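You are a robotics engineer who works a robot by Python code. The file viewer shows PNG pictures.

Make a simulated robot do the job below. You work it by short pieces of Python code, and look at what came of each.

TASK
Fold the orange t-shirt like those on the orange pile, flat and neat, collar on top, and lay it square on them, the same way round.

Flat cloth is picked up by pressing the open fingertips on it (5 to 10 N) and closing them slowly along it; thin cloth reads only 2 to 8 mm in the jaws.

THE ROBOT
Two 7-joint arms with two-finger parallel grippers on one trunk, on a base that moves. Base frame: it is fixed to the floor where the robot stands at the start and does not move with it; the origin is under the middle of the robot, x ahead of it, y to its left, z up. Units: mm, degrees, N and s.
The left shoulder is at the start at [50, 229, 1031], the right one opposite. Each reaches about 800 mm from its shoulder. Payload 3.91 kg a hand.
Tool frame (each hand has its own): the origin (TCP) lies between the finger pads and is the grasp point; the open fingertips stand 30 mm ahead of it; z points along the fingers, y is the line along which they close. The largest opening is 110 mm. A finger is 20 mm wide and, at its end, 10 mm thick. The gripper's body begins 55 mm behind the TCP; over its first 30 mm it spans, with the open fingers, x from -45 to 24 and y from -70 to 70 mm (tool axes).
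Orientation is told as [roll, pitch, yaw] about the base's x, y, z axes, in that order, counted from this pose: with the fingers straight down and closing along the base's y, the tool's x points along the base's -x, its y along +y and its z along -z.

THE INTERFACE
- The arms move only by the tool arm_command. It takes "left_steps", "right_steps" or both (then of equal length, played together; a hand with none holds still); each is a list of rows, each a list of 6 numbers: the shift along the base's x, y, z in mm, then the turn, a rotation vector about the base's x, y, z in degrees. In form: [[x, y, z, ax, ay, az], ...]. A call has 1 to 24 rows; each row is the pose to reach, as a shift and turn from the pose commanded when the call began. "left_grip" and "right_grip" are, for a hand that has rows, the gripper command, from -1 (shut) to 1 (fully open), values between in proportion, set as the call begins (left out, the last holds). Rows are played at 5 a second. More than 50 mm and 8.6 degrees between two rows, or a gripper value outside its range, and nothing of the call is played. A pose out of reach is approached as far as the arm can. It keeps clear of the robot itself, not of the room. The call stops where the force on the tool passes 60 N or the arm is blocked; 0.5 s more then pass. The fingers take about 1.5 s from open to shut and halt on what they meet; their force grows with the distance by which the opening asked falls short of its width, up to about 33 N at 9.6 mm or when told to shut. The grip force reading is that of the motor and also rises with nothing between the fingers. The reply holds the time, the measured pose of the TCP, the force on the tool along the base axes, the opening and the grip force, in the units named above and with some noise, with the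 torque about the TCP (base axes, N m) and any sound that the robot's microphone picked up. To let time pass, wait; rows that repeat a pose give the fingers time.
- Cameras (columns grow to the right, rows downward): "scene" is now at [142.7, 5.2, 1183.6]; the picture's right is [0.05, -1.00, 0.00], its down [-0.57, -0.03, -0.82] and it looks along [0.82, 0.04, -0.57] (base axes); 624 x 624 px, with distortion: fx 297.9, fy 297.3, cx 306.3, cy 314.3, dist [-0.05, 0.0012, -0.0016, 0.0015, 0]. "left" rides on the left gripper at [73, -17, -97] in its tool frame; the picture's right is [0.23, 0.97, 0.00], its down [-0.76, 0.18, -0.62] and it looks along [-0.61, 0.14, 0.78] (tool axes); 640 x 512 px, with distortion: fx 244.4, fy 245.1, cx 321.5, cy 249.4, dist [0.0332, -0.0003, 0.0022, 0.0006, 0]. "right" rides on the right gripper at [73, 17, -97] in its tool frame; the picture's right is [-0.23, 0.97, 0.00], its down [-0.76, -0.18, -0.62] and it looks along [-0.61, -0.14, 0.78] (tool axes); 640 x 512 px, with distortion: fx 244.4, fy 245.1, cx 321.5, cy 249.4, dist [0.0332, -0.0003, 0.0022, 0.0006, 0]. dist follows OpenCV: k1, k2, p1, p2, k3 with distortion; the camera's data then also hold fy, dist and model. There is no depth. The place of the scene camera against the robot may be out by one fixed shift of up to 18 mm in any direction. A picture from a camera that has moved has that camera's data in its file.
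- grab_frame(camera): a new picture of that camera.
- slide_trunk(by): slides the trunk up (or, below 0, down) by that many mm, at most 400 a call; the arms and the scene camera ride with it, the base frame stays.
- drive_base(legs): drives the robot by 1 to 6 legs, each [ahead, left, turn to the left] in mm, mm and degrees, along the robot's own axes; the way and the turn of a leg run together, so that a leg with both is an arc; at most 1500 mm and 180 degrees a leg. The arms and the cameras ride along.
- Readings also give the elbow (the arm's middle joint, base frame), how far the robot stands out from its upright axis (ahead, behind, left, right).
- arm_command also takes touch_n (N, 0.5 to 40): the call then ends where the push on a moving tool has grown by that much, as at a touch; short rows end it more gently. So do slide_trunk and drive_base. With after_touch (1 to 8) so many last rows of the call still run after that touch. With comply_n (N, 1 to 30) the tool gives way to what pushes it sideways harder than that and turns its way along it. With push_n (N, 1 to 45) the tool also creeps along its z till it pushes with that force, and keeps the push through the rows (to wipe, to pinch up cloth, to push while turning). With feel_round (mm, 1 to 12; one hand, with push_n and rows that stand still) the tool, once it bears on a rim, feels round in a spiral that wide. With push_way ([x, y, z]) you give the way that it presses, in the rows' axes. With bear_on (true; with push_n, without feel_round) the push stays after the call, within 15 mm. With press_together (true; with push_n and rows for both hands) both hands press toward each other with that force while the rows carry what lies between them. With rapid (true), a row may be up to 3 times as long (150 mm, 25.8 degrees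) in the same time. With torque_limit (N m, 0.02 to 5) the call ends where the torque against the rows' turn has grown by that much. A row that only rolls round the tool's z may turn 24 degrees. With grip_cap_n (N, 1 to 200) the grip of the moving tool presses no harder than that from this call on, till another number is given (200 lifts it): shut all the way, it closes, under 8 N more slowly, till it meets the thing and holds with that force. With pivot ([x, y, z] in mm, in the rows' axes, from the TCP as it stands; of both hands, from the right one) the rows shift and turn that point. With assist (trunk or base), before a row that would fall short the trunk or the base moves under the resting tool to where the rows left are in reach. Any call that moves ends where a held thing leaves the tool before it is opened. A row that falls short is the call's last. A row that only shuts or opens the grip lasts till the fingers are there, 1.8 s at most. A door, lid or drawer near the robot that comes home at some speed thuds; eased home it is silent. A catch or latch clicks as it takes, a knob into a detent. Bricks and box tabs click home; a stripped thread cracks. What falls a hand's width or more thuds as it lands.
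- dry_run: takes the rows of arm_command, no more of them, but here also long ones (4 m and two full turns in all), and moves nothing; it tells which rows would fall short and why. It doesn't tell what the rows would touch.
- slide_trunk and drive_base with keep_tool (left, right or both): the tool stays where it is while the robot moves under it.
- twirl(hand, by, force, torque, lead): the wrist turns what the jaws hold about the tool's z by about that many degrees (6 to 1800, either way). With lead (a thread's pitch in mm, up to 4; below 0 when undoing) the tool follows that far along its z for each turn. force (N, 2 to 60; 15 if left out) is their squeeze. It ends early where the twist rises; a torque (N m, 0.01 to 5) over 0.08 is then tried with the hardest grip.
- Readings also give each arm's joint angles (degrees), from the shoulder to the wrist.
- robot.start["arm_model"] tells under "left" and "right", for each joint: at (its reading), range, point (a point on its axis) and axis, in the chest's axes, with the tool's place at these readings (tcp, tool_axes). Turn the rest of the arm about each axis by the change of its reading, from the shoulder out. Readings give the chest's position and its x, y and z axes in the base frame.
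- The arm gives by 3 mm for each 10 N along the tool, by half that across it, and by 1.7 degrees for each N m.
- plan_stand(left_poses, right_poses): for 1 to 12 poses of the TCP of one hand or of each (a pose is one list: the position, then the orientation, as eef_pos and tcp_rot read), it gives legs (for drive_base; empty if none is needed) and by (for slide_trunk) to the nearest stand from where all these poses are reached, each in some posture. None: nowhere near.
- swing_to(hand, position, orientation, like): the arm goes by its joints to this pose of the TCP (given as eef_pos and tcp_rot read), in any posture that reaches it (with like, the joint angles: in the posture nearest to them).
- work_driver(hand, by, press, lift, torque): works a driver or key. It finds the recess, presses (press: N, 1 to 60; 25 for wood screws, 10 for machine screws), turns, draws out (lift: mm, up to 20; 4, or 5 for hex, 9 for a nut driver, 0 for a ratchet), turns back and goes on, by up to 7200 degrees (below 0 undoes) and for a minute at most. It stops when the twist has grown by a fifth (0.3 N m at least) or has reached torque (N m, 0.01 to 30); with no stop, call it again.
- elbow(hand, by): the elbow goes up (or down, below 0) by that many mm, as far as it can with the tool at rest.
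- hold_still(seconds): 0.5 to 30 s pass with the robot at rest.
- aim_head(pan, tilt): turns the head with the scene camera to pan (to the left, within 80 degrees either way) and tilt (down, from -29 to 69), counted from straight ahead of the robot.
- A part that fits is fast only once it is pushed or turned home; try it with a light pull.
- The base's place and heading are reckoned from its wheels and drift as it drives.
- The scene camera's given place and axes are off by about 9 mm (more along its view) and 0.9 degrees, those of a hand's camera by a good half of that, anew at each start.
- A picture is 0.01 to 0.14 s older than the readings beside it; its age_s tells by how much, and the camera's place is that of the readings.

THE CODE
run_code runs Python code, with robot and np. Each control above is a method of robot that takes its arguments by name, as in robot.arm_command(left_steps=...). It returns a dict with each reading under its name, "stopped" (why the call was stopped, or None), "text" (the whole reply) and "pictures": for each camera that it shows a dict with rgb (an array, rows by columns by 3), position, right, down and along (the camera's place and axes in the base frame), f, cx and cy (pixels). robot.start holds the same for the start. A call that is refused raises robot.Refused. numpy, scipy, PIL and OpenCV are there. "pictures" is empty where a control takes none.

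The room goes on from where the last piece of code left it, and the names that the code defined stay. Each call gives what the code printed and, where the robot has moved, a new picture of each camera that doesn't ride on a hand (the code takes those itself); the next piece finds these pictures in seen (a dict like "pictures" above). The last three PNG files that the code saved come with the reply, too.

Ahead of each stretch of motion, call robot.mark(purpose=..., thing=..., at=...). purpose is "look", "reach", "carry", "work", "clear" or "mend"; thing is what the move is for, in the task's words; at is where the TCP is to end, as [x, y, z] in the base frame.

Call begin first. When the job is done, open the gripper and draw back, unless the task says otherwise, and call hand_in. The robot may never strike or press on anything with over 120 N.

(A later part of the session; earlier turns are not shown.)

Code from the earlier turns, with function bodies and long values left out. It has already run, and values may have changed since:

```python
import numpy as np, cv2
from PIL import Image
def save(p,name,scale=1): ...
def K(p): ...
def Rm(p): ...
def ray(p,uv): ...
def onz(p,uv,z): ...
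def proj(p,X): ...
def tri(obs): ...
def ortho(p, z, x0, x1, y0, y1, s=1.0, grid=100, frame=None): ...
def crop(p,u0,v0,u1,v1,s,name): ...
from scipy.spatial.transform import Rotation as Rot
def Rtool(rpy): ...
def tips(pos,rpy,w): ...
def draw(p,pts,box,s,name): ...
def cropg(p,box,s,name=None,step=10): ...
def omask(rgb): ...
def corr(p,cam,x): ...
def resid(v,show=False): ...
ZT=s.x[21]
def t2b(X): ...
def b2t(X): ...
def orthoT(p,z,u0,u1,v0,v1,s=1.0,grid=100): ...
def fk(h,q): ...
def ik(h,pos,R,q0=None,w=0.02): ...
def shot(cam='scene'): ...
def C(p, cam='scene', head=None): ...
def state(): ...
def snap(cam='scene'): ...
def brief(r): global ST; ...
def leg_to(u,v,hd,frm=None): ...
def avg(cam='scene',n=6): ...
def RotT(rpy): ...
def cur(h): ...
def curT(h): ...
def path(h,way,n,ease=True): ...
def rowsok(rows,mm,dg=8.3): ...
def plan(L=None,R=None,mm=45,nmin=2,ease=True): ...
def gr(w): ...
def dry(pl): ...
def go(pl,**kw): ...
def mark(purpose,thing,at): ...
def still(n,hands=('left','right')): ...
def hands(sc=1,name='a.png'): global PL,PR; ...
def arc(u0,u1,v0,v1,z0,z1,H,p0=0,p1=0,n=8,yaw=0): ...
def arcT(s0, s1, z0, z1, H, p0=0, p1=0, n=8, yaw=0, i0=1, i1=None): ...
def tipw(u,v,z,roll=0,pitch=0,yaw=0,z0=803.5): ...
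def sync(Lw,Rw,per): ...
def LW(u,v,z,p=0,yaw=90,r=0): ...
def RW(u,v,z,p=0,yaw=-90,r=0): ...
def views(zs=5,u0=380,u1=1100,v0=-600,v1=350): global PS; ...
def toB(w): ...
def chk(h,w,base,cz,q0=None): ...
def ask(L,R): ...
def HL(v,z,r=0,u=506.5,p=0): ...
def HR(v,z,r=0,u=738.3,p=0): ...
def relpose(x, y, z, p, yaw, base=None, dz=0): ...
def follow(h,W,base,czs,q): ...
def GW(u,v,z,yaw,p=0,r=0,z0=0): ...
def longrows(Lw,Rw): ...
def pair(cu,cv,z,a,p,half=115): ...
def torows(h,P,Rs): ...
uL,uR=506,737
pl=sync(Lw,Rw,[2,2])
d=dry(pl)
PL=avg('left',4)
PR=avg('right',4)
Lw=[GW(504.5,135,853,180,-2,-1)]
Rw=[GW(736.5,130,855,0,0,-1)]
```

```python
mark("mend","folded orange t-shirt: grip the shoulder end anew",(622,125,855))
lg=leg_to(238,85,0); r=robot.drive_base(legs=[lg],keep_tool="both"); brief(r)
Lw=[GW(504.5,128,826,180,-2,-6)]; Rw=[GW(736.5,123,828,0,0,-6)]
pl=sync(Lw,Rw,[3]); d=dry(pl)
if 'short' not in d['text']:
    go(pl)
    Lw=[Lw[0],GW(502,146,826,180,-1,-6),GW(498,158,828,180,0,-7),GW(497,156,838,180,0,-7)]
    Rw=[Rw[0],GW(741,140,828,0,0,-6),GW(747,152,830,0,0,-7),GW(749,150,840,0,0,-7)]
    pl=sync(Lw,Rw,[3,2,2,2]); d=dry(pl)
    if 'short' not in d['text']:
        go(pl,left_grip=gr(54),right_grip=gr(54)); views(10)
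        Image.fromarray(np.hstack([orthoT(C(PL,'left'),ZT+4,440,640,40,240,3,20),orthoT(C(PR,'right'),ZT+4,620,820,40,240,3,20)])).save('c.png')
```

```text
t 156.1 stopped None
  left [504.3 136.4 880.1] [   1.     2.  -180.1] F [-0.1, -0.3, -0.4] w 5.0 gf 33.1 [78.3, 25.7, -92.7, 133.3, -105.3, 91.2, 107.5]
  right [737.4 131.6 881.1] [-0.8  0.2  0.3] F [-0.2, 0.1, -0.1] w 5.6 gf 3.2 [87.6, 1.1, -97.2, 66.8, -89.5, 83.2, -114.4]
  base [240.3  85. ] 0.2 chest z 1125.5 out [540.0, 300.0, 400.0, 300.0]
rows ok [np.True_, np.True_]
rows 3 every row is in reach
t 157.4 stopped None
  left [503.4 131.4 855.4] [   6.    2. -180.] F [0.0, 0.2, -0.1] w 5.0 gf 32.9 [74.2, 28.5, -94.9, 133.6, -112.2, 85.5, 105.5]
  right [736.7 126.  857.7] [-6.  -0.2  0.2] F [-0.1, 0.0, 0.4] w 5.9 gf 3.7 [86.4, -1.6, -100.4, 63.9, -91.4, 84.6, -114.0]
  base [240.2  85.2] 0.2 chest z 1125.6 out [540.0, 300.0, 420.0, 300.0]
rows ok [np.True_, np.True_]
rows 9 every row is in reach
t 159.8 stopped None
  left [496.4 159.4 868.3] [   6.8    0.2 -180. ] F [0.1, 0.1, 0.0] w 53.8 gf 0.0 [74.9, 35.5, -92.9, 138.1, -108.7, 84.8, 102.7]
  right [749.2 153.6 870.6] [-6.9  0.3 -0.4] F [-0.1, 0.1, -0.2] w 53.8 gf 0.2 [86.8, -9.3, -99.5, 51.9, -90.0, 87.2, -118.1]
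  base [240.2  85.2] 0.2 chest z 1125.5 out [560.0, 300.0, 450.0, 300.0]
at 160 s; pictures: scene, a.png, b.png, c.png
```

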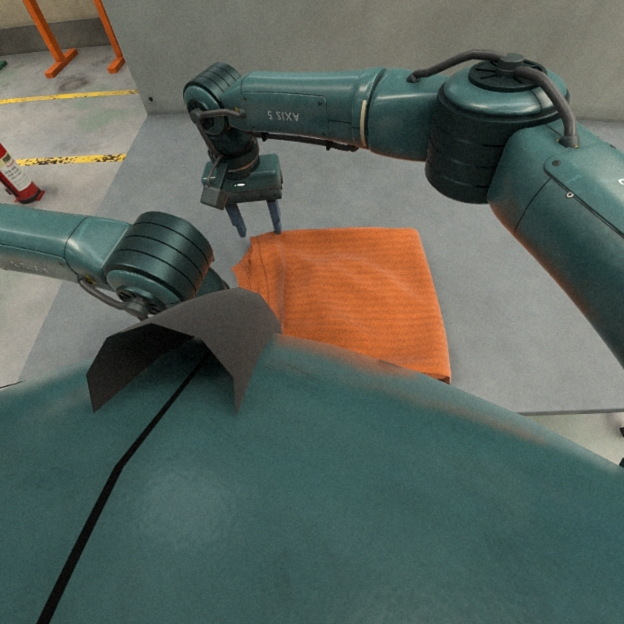

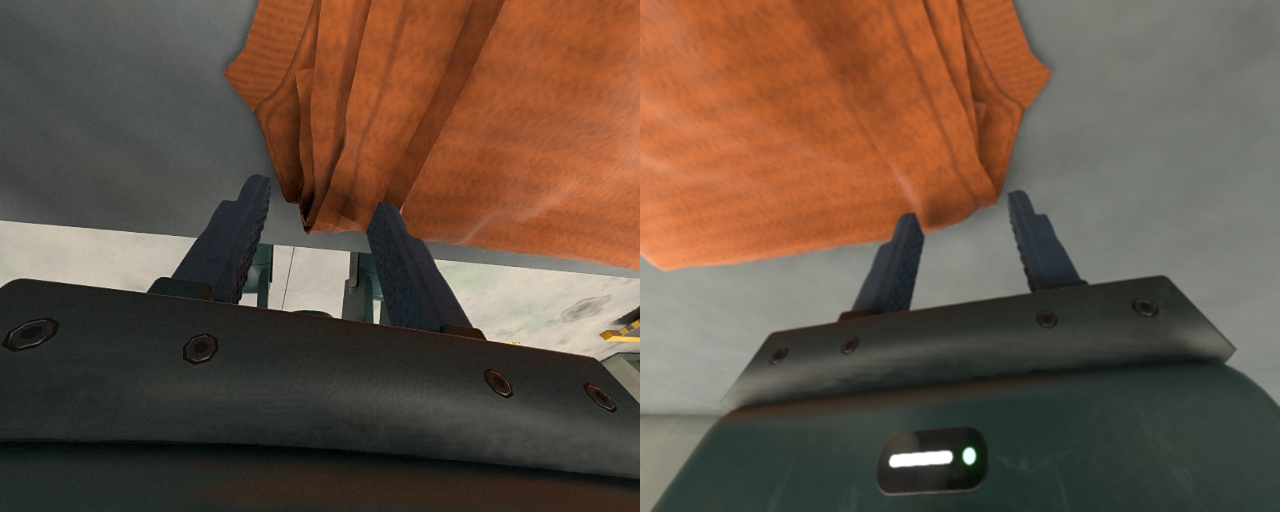

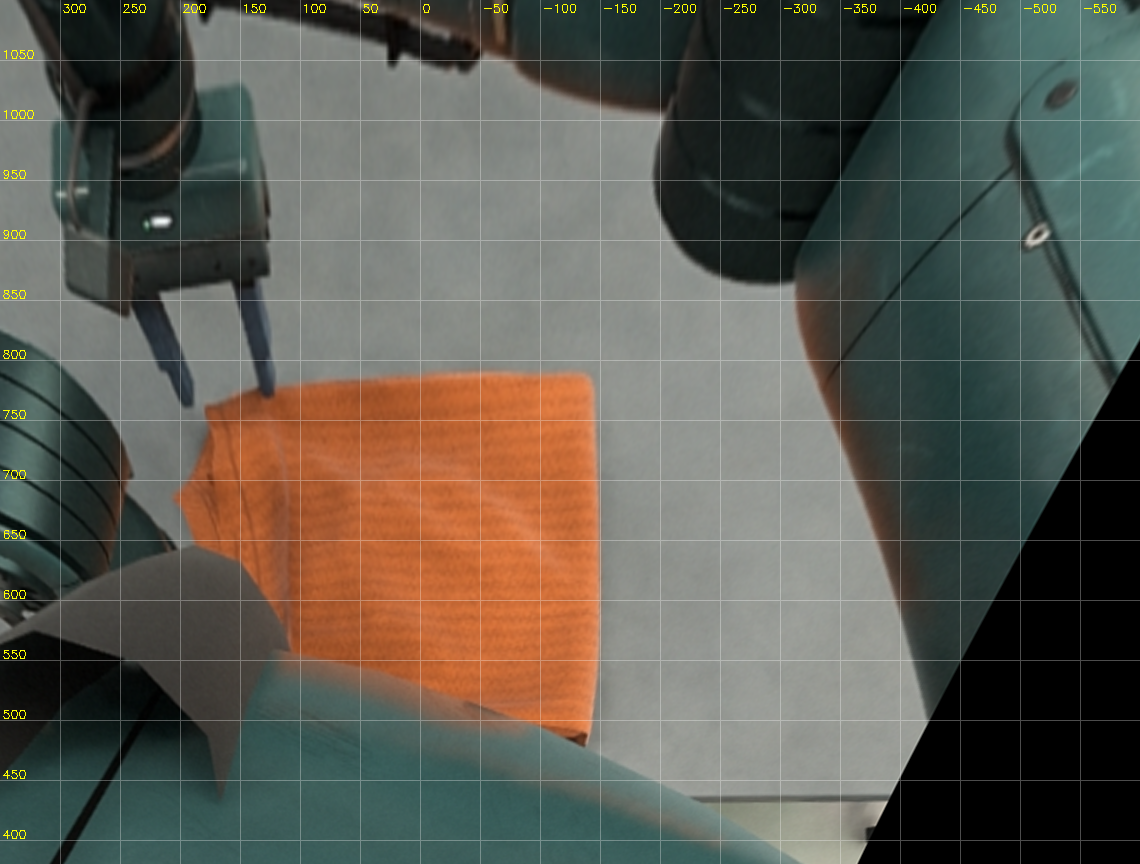

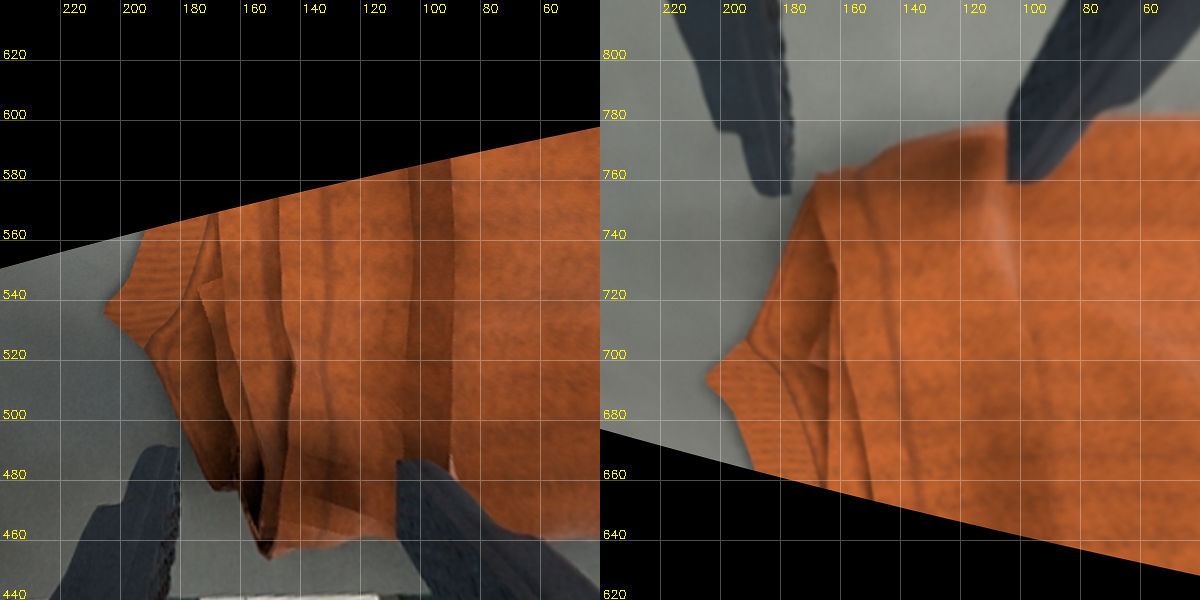

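```python
Lw=[GW(492,153.5,824,180,0,-8),GW(492,153.5,813,180,0,-8)]; Rw=[GW(749,154,826,0,0,-8),GW(749,154,815,0,0,-8)]
pl=sync(Lw,Rw,[2,2]); d=dry(pl)
if 'short' not in d['text']:
    go(pl,left_grip=gr(58),right_grip=gr(50))
    go(still(5),push_n=9); hands(name='c.png')
    go(still(3),push_n=9,left_grip=gr(32),right_grip=gr(28)); PL=avg('left',3); PR=avg('right',3)
    Image.fromarray(np.hstack([cropg(PL,(170,60,420,300),3),cropg(PR,(230,60,480,300),3)])).save('a.png')
```

```text
rows ok [np.True_, np.True_]
rows 4 every row is in reach
t 160.9 stopped None
  left [492.4 157.6 842.6] [   8.3   -0.2 -179.9] F [0.1, -0.2, 0.0] w 57.8 gf 0.0 [71.1, 36.3, -95.6, 137.0, -114.0, 81.7, 101.6]
  right [748.2 157.9 843.7] [-8.  -0.1 -0. ] F [-0.1, 0.0, 0.1] w 49.8 gf 0.0 [84.1, -11.5, -101.4, 48.7, -91.6, 85.4, -118.9]
  base [240.2  85.2] 0.2 chest z 1125.6 out [550.0, 300.0, 460.0, 300.0]
t 162.2 stopped None
  left [492.1 156.5 836.1] [   8.1    0.  -180. ] F [0.8, 0.9, 7.6] w 57.8 gf 0.1 [70.2, 36.0, -96.3, 136.5, -115.6, 81.5, 101.6]
  right [748.3 157.8 838.4] [-7.9 -0.2  0.1] F [-0.4, 0.8, 10.6] w 49.8 gf 0.1 [83.5, -11.6, -101.7, 48.2, -91.9, 84.8, -119.2]
  base [240.3  85.1] 0.2 chest z 1125.7 out [550.0, 300.0, 450.0, 300.0]
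t 163.7 stopped None
  left [491.8 154.1 835.9] [   8.8    0.3 -180.2] F [1.8, -1.9, 9.4] w 32.7 gf 2.3 [70.0, 35.9, -96.3, 136.5, -116.2, 81.0, 101.5]
  right [748.7 155.4 838.8] [-8.4 -0.4 -0. ] F [0.0, -2.4, 9.4] w 29.4 gf 3.2 [83.6, -11.5, -101.9, 48.4, -92.1, 85.1, -118.9]
  base [240.3  85.1] 0.2 chest z 1125.5 out [550.0, 300.0, 450.0, 300.0]
at 164 s; pictures: scene, c.png, a.png
```

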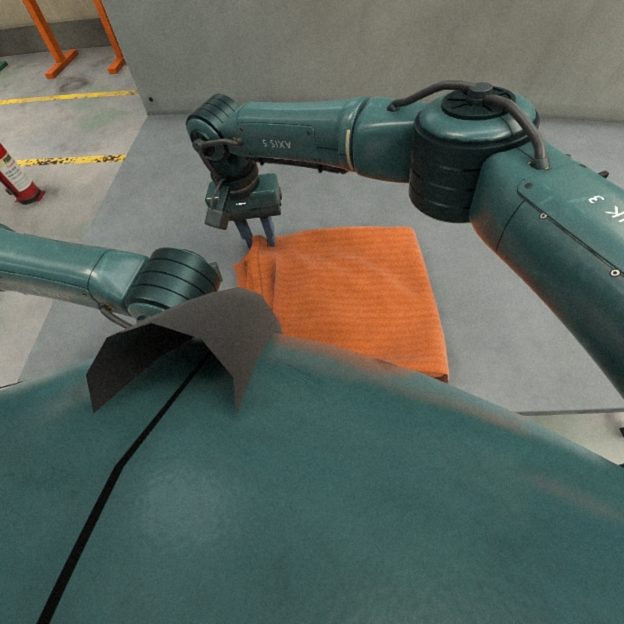

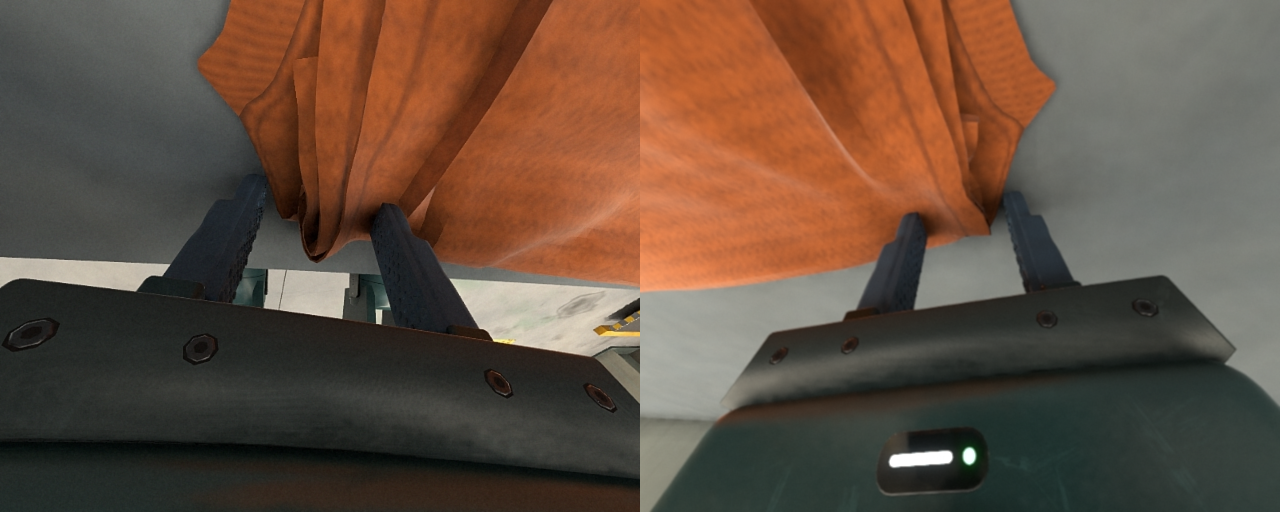

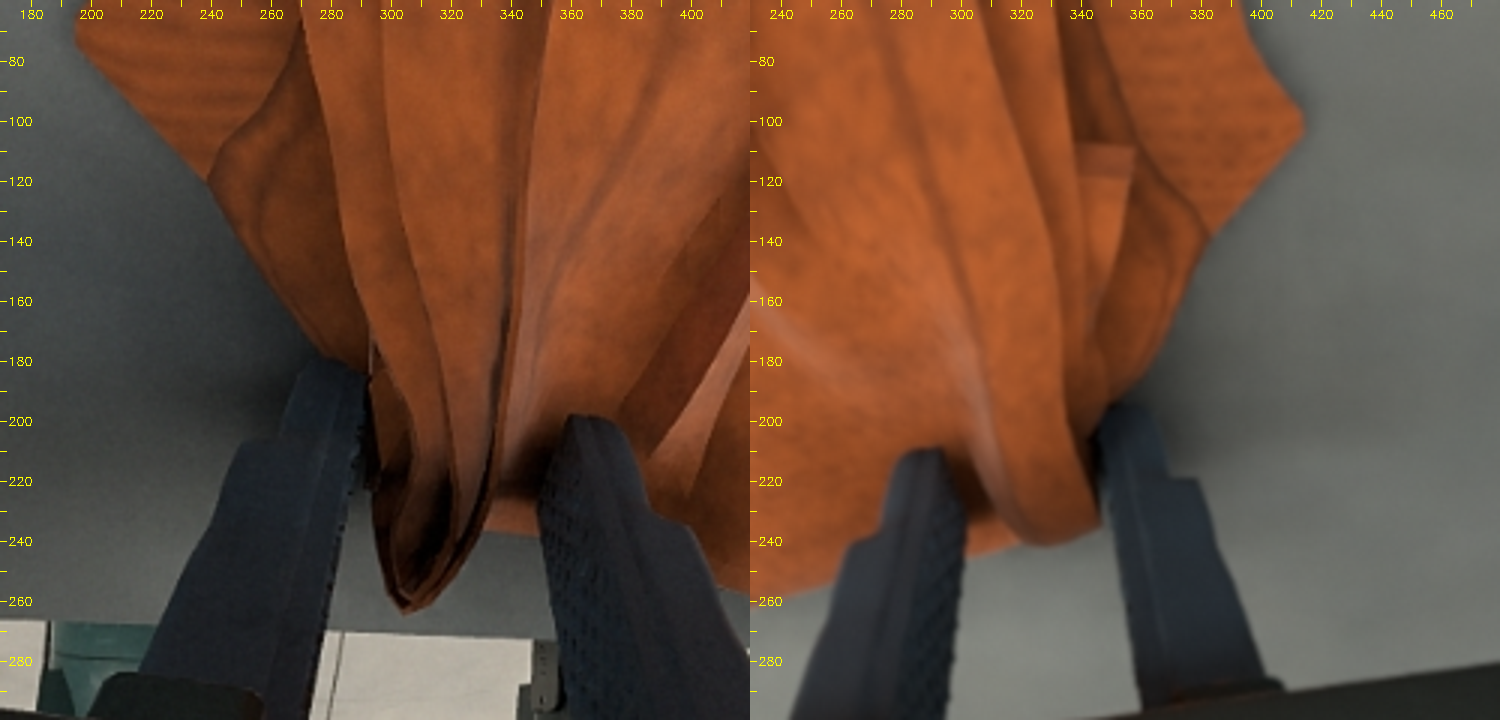

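```python
ax=t2b([1,0,0])
rows=[[0,0,0]+list((ax*a).round(2)) for a in (-2,-4,-4)]
go({'left_steps':rows,'right_steps':rows},push_n=9,left_grip=gr(19),right_grip=gr(18))
PL=avg('left',2); PR=avg('right',2)
Image.fromarray(np.hstack([cropg(PL,(170,60,420,300),3),cropg(PR,(230,60,480,300),3)])).save('a.png')
go(still(5),push_n=9,left_grip=-1,right_grip=-1,grip_cap_n=200)
PL=avg('left',3); PR=avg('right',3)
Image.fromarray(np.hstack([cropg(PL,(170,60,420,300),3),cropg(PR,(230,60,480,300),3)])).save('b.png')
```

```text
t 165.1 stopped None
  left [491.9 155.1 835.5] [  12.6    0.3 -180. ] F [0.8, -1.1, 9.2] w 20.5 gf 4.7 [68.7, 39.2, -95.7, 137.6, -117.7, 77.1, 99.6]
  right [748.8 157.2 838.8] [-12.2  -0.2   0.3] F [0.0, -1.0, 9.2] w 19.1 gf 5.0 [83.5, -15.2, -103.3, 43.3, -92.3, 87.9, -120.7]
  base [240.2  85.2] 0.2 chest z 1125.5 out [550.0, 300.0, 470.0, 300.0]
t 166.8 stopped None
  left [492.5 154.7 836.2] [  12.8    0.1 -180.2] F [1.1, -1.4, 9.6] w 8.2 gf 21.2 [68.8, 39.3, -95.5, 137.4, -117.1, 76.9, 99.0]
  right [748.4 156.6 839.9] [-12.3  -0.4   0.3] F [0.1, -0.7, 9.4] w 6.3 gf 20.5 [83.6, -15.0, -103.4, 43.9, -92.4, 87.9, -120.3]
  base [240.3  85.1] 0.2 chest z 1125.5 out [550.0, 300.0, 470.0, 300.0]
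at 167 s; pictures: scene, a.png, b.png
```

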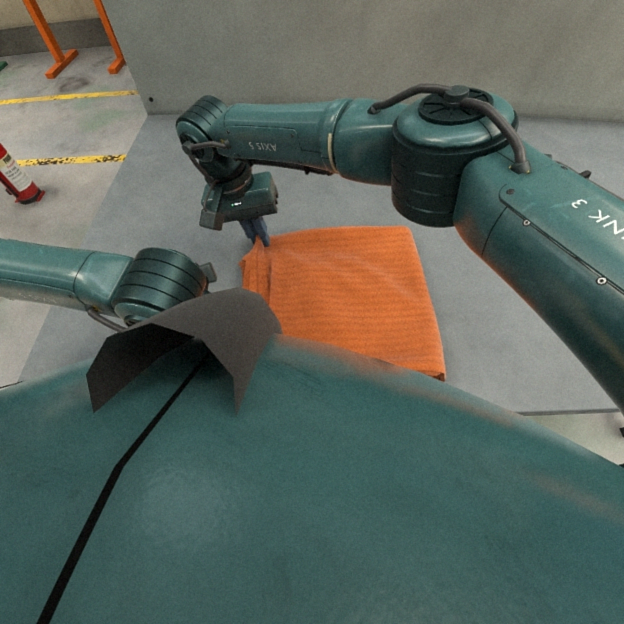

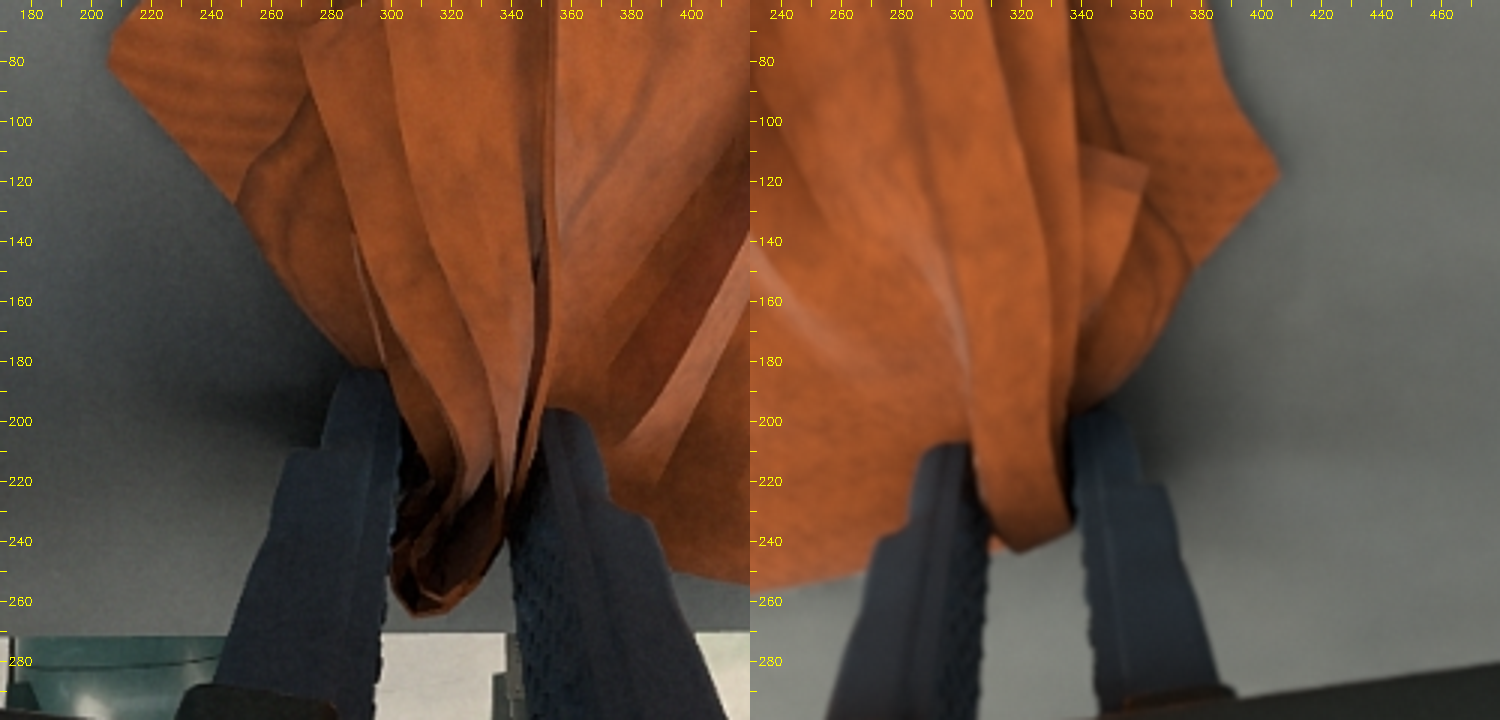

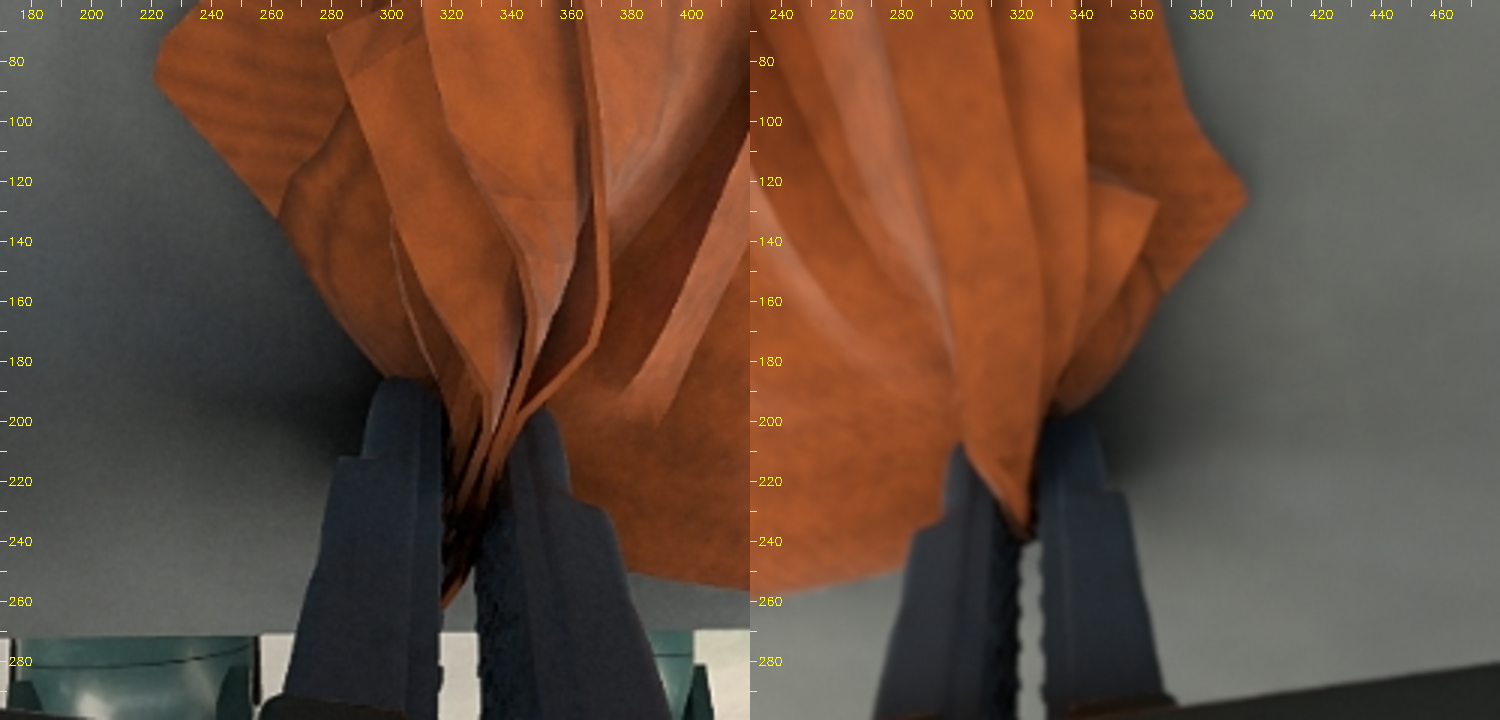

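```python
mark("carry","folded orange t-shirt",(620,110,900))
Lw=[GW(492.5,142,830,180,0,-10),GW(492.5,112,880,180,0,-6)]; Rw=[GW(748.5,144,833,0,0,-10),GW(748.5,114,882,0,0,-6)]
pl=sync(Lw,Rw,[3,4]); d=dry(pl)
if 'short' not in d['text']:
    go(pl); views(10)
```

```text
rows ok [np.True_, np.True_]
rows 7 every row is in reach
t 169.2 stopped None
  left [492.5 116.6 906.1] [   5.4   -0.3 -179.7] F [0.9, 0.3, -0.5] w 7.9 gf 20.3 [78.1, 24.1, -87.1, 134.1, -100.7, 90.9, 109.3]
  right [748.9 117.5 906.1] [-6.1  0.5  0.2] F [-0.6, -0.1, -0.3] w 5.3 gf 32.7 [90.7, -0.6, -97.5, 62.8, -88.3, 89.3, -116.9]
  base [240.2  85.2] 0.2 chest z 1125.3 out [560.0, 300.0, 390.0, 300.0]
at 169 s; pictures: scene, a.png, b.png
```

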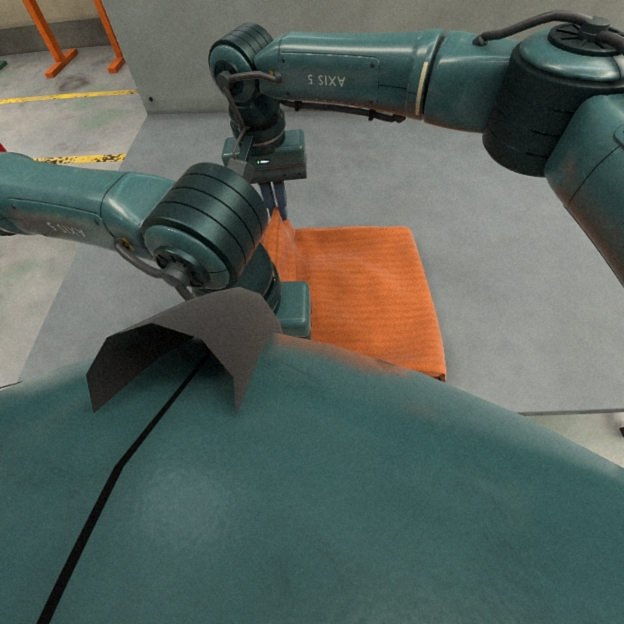

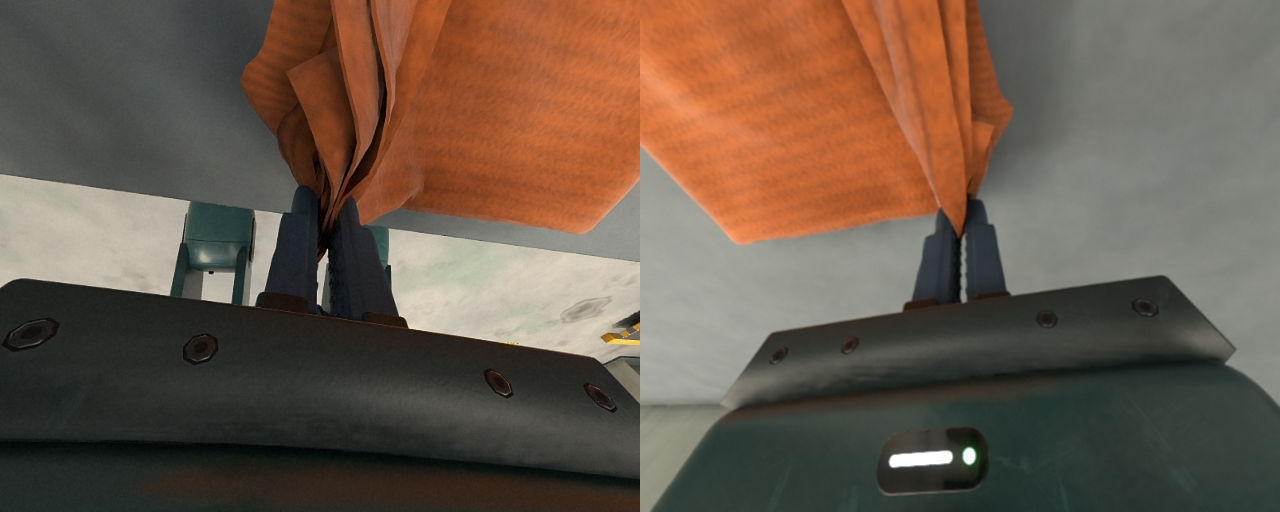

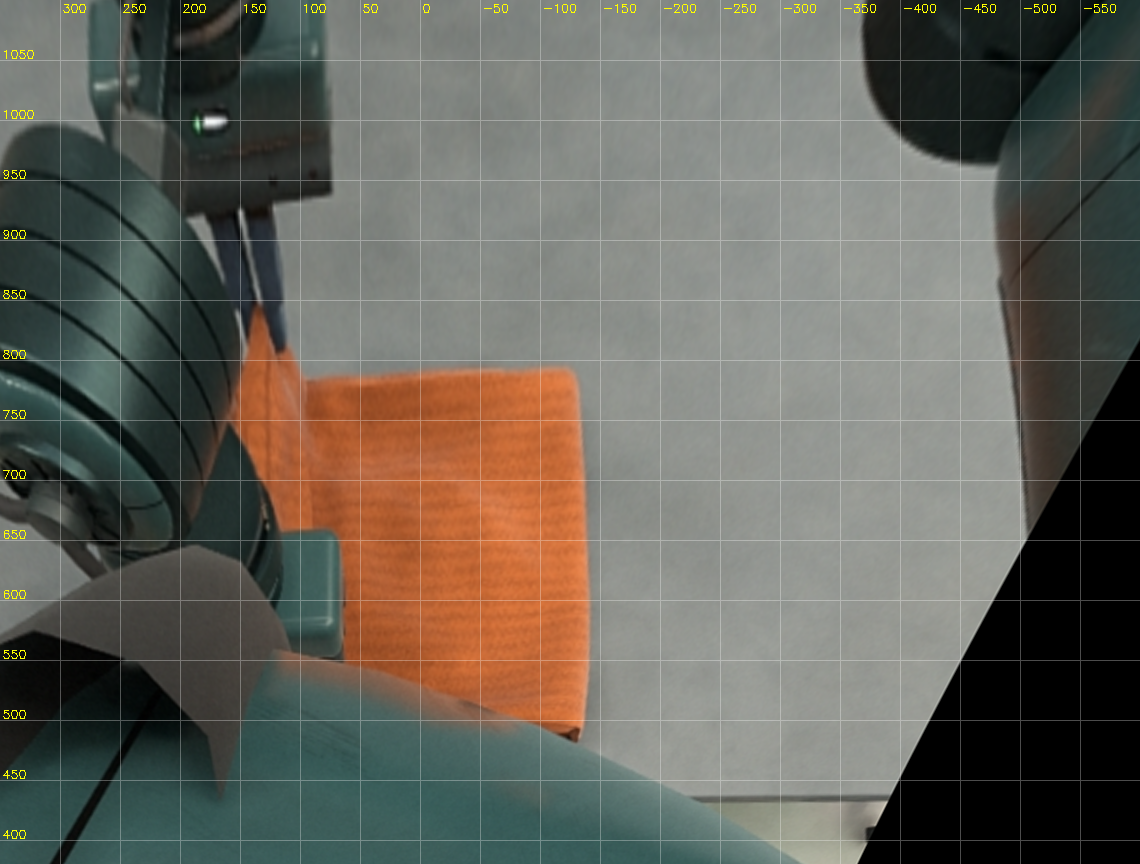

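```python
HALF=128.2
def pair2(cu,cv,z,a,roll,half=None,dzR=2):
    half=HALF if half is None else half
    d=np.array([np.cos(np.radians(a)),np.sin(np.radians(a))])*half; out=[]
    for s,y0,dz in ((-1,180,0),(1,0,dzR)):
        R=Rot.from_euler('z',a,degrees=True)*Rot.from_euler('x',roll,degrees=True)*Rot.from_euler('z',y0,degrees=True)
        out.append(tipw(cu+s*d[0],cv+s*d[1],z+dz,*R.as_euler('xyz',degrees=True),0))
    return out
def both(A,per): 
    W=[pair2(*a) for a in A]; return sync([w[0] for w in W],[w[1] for w in W],per)
A1=[(620.7,62,955,0,0),(622,22,1030,0,6),(628,2,1100,0,12),(645,20,1160,-10,18)]
A2=[(668,65,1182,-30,25),(690,125,1192,-52,32),(705,185,1195,-73,38),(712,230,1195,-90,42)]
pl=both(A1+A2,[3,3,3,3,3,3,3,3]); d=dry(pl)
pl1=both(A1,[4,4,4,4]); d1=dry(pl1)
```

```text
rows ok [np.True_, np.True_]
rows 24 every row is in reach
rows ok [np.True_, np.True_]
rows 16 every row is in reach
at 169 s; pictures: scene
```

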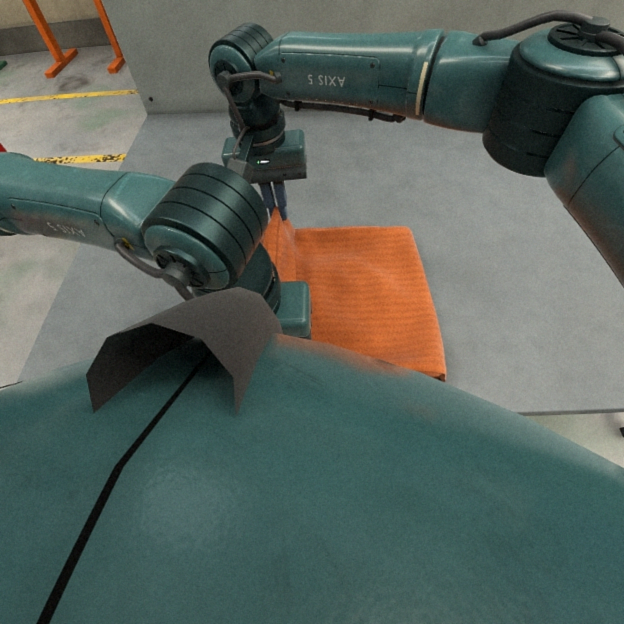

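```python
HALF=127
go(both(A1,[4,4,4,4])); hands(name='c.png')
if ST['stopped'] is None and ST['left_width']>5 and ST['right_width']>4:
    pl=both(A2,[4,4,4,5]); d=dry(pl)
    if 'short' not in d['text']:
        go(pl); hands()
```

```text
rows ok [np.True_, np.True_]
t 173.0 stopped None
  left [ 517.9   32.9 1188.2] [ -18.     0.2 -189.7] F [0.4, 0.2, -0.6] w 7.9 gf 19.6 [140.8, -3.7, -92.8, 86.5, -43.0, 105.7, 77.7]
  right [ 768.7  -11.  1190.5] [ 18.4  -0.2 -10. ] F [-0.5, -0.3, -0.9] w 5.0 gf 33.0 [110.9, 23.7, -77.5, 65.6, -69.9, 100.8, -120.3]
  base [240.3  85.1] 0.2 chest z 1125.3 out [580.0, 300.0, 300.0, 400.0]
rows ok [np.True_, np.True_]
rows 17 every row is in reach
t 178.6 stopped None
  left [ 691.   356.4 1218.1] [-42.3  -0.2  89.8] F [0.4, -1.7, -1.5] w 7.3 gf 18.1 [138.5, 62.3, -99.9, 114.7, -89.2, 84.7, -38.2]
  right [ 692.5  102.6 1218.9] [ 42.    0.1 -90. ] F [-0.2, 0.3, -0.7] w 4.6 gf 32.6 [128.7, 12.9, -88.2, 96.0, -93.1, 91.3, -7.0]
  base [240.2  85.2] 0.2 chest z 1125.6 out [480.0, 300.0, 560.0, 330.0]
at 179 s; pictures: scene, c.png, a.png
```

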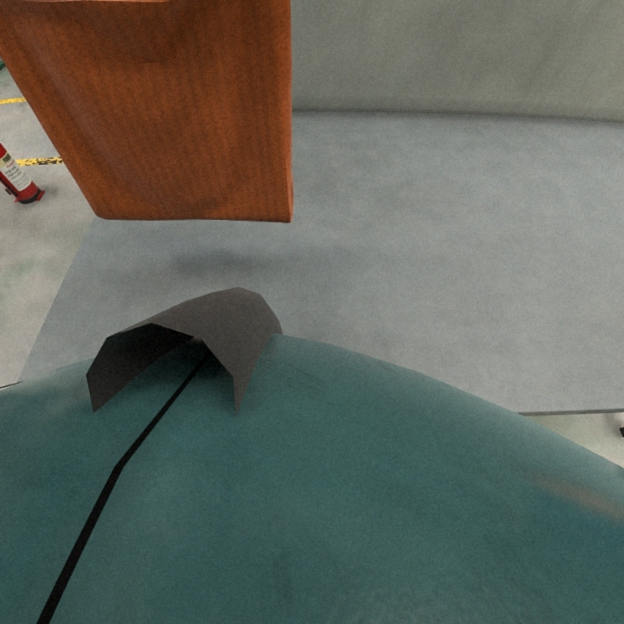

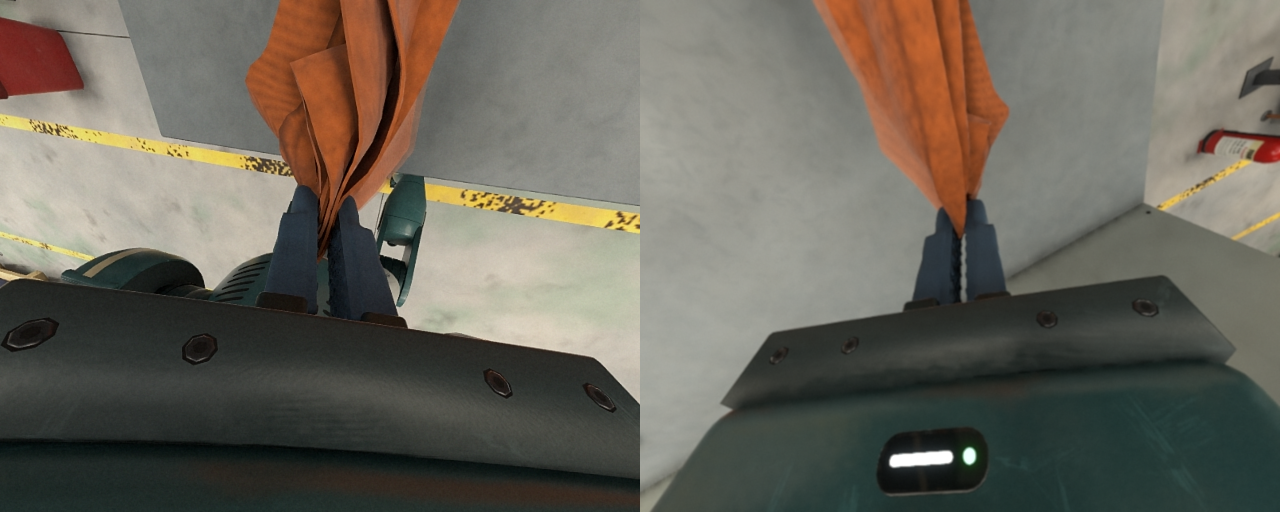

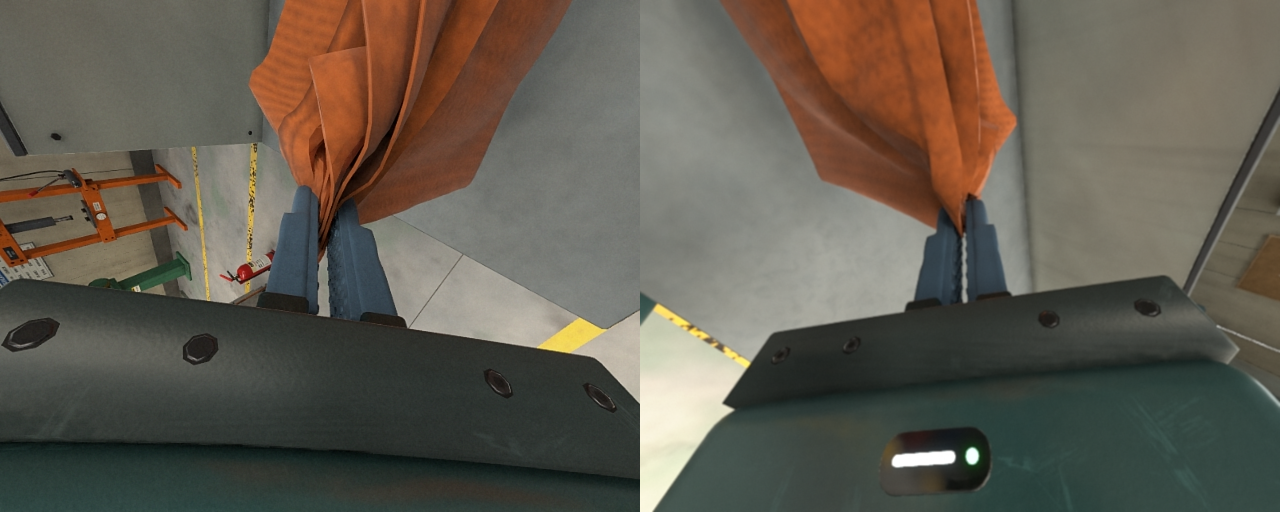

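```python
PS=avg(); PL=avg('left',3); PR=avg('right',3)
XL,e=tri([(C(PS),(97,218)),(C(PL,'left'),(470,185))]); print(b2t(XL),e)
XR,e=tri([(C(PS),(292,222)),(C(PR,'right'),(180,179))]); print(b2t(XR),e)
def edgepts(p,cols,v0f,half=8,sign=-1):
    g=cv2.GaussianBlur(p['rgb'].astype(np.float32).mean(-1),(0,0),0.8); E=[]
    for u in cols:
        v0_=int(v0f(u)); d=np.diff(g[v0_-half:v0_+half+1,u-1:u+2].mean(1))*sign; i=np.argmax(d); E.append((u,v0_-half+i+.5))
    return b2t(onz(C(p),E,ZT))
print(edgepts(PS,range(530,620,15),lambda u:411))
print(edgepts(PS,range(305,620,40),lambda u:110+(u-300)*0.033,6,1))
print('left cam edge',b2t(onz(C(PL,'left'),[(400,218),(500,274),(605,329)],ZT)))
```

```text
[684.49 380.78 931.83] [array([-0.7,  0.3]), array([-0.1, -0.8])]
[691.92  93.12 915.82] [array([ 0.1, -0. ]), array([-0.1, -0.1])]
[[ 438.81 -252.79  802.51]
 [ 438.31 -275.73  802.51]
 [ 439.18 -299.5   802.51]
 [ 440.01 -323.67  802.51]
 [ 439.34 -347.61  802.51]
 [ 440.06 -372.62  802.51]]
[[1245.92   79.09  802.51]
 [1242.48  -32.04  802.51]
 [1246.52 -144.14  802.51]
 [1219.91 -251.59  802.51]
 [1227.81 -366.64  802.51]
 [1232.61 -484.36  802.51]
 [1228.77 -602.59  802.51]
 [1233.17 -729.18  802.51]]
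left cam edge [[779.66 526.1  802.51]
 [577.6  525.43 802.51]
 [437.01 520.78 802.51]]
at 180 s; pictures: none, as the robot has not moved
```

```python
mark("carry","folded orange t-shirt",(760,-810,1218))
lg=leg_to(272,-912,-5); print(lg)
r=robot.drive_base(legs=[lg]); brief(r)
hands(); PS=avg()
Image.fromarray(orthoT(C(PS),ZT+45,620,1180,-1300,-800,1.8,50)).save('b.png')
```

```text
[73.71357837550663, -995.2737241677256, -5.1770486324817195]
t 188.4 stopped None
  left [ 729.7 -696.3 1218.1] [-42.3  -0.2  81.5] F [0.3, -1.6, -1.7] w 7.3 gf 17.7 [138.5, 62.2, -99.9, 114.7, -89.2, 84.7, -38.2]
  right [ 694.  -947.8 1218.8] [ 42.    0.1 -98.3] F [-0.4, 0.1, -0.9] w 4.6 gf 32.8 [128.7, 12.9, -88.2, 96.0, -93.1, 91.3, -7.0]
  base [ 240.7 -900.1] -8.5 chest z 1125.8 out [480.0, 300.0, 560.0, 330.0]
at 190 s; pictures: scene, a.png, b.png
```

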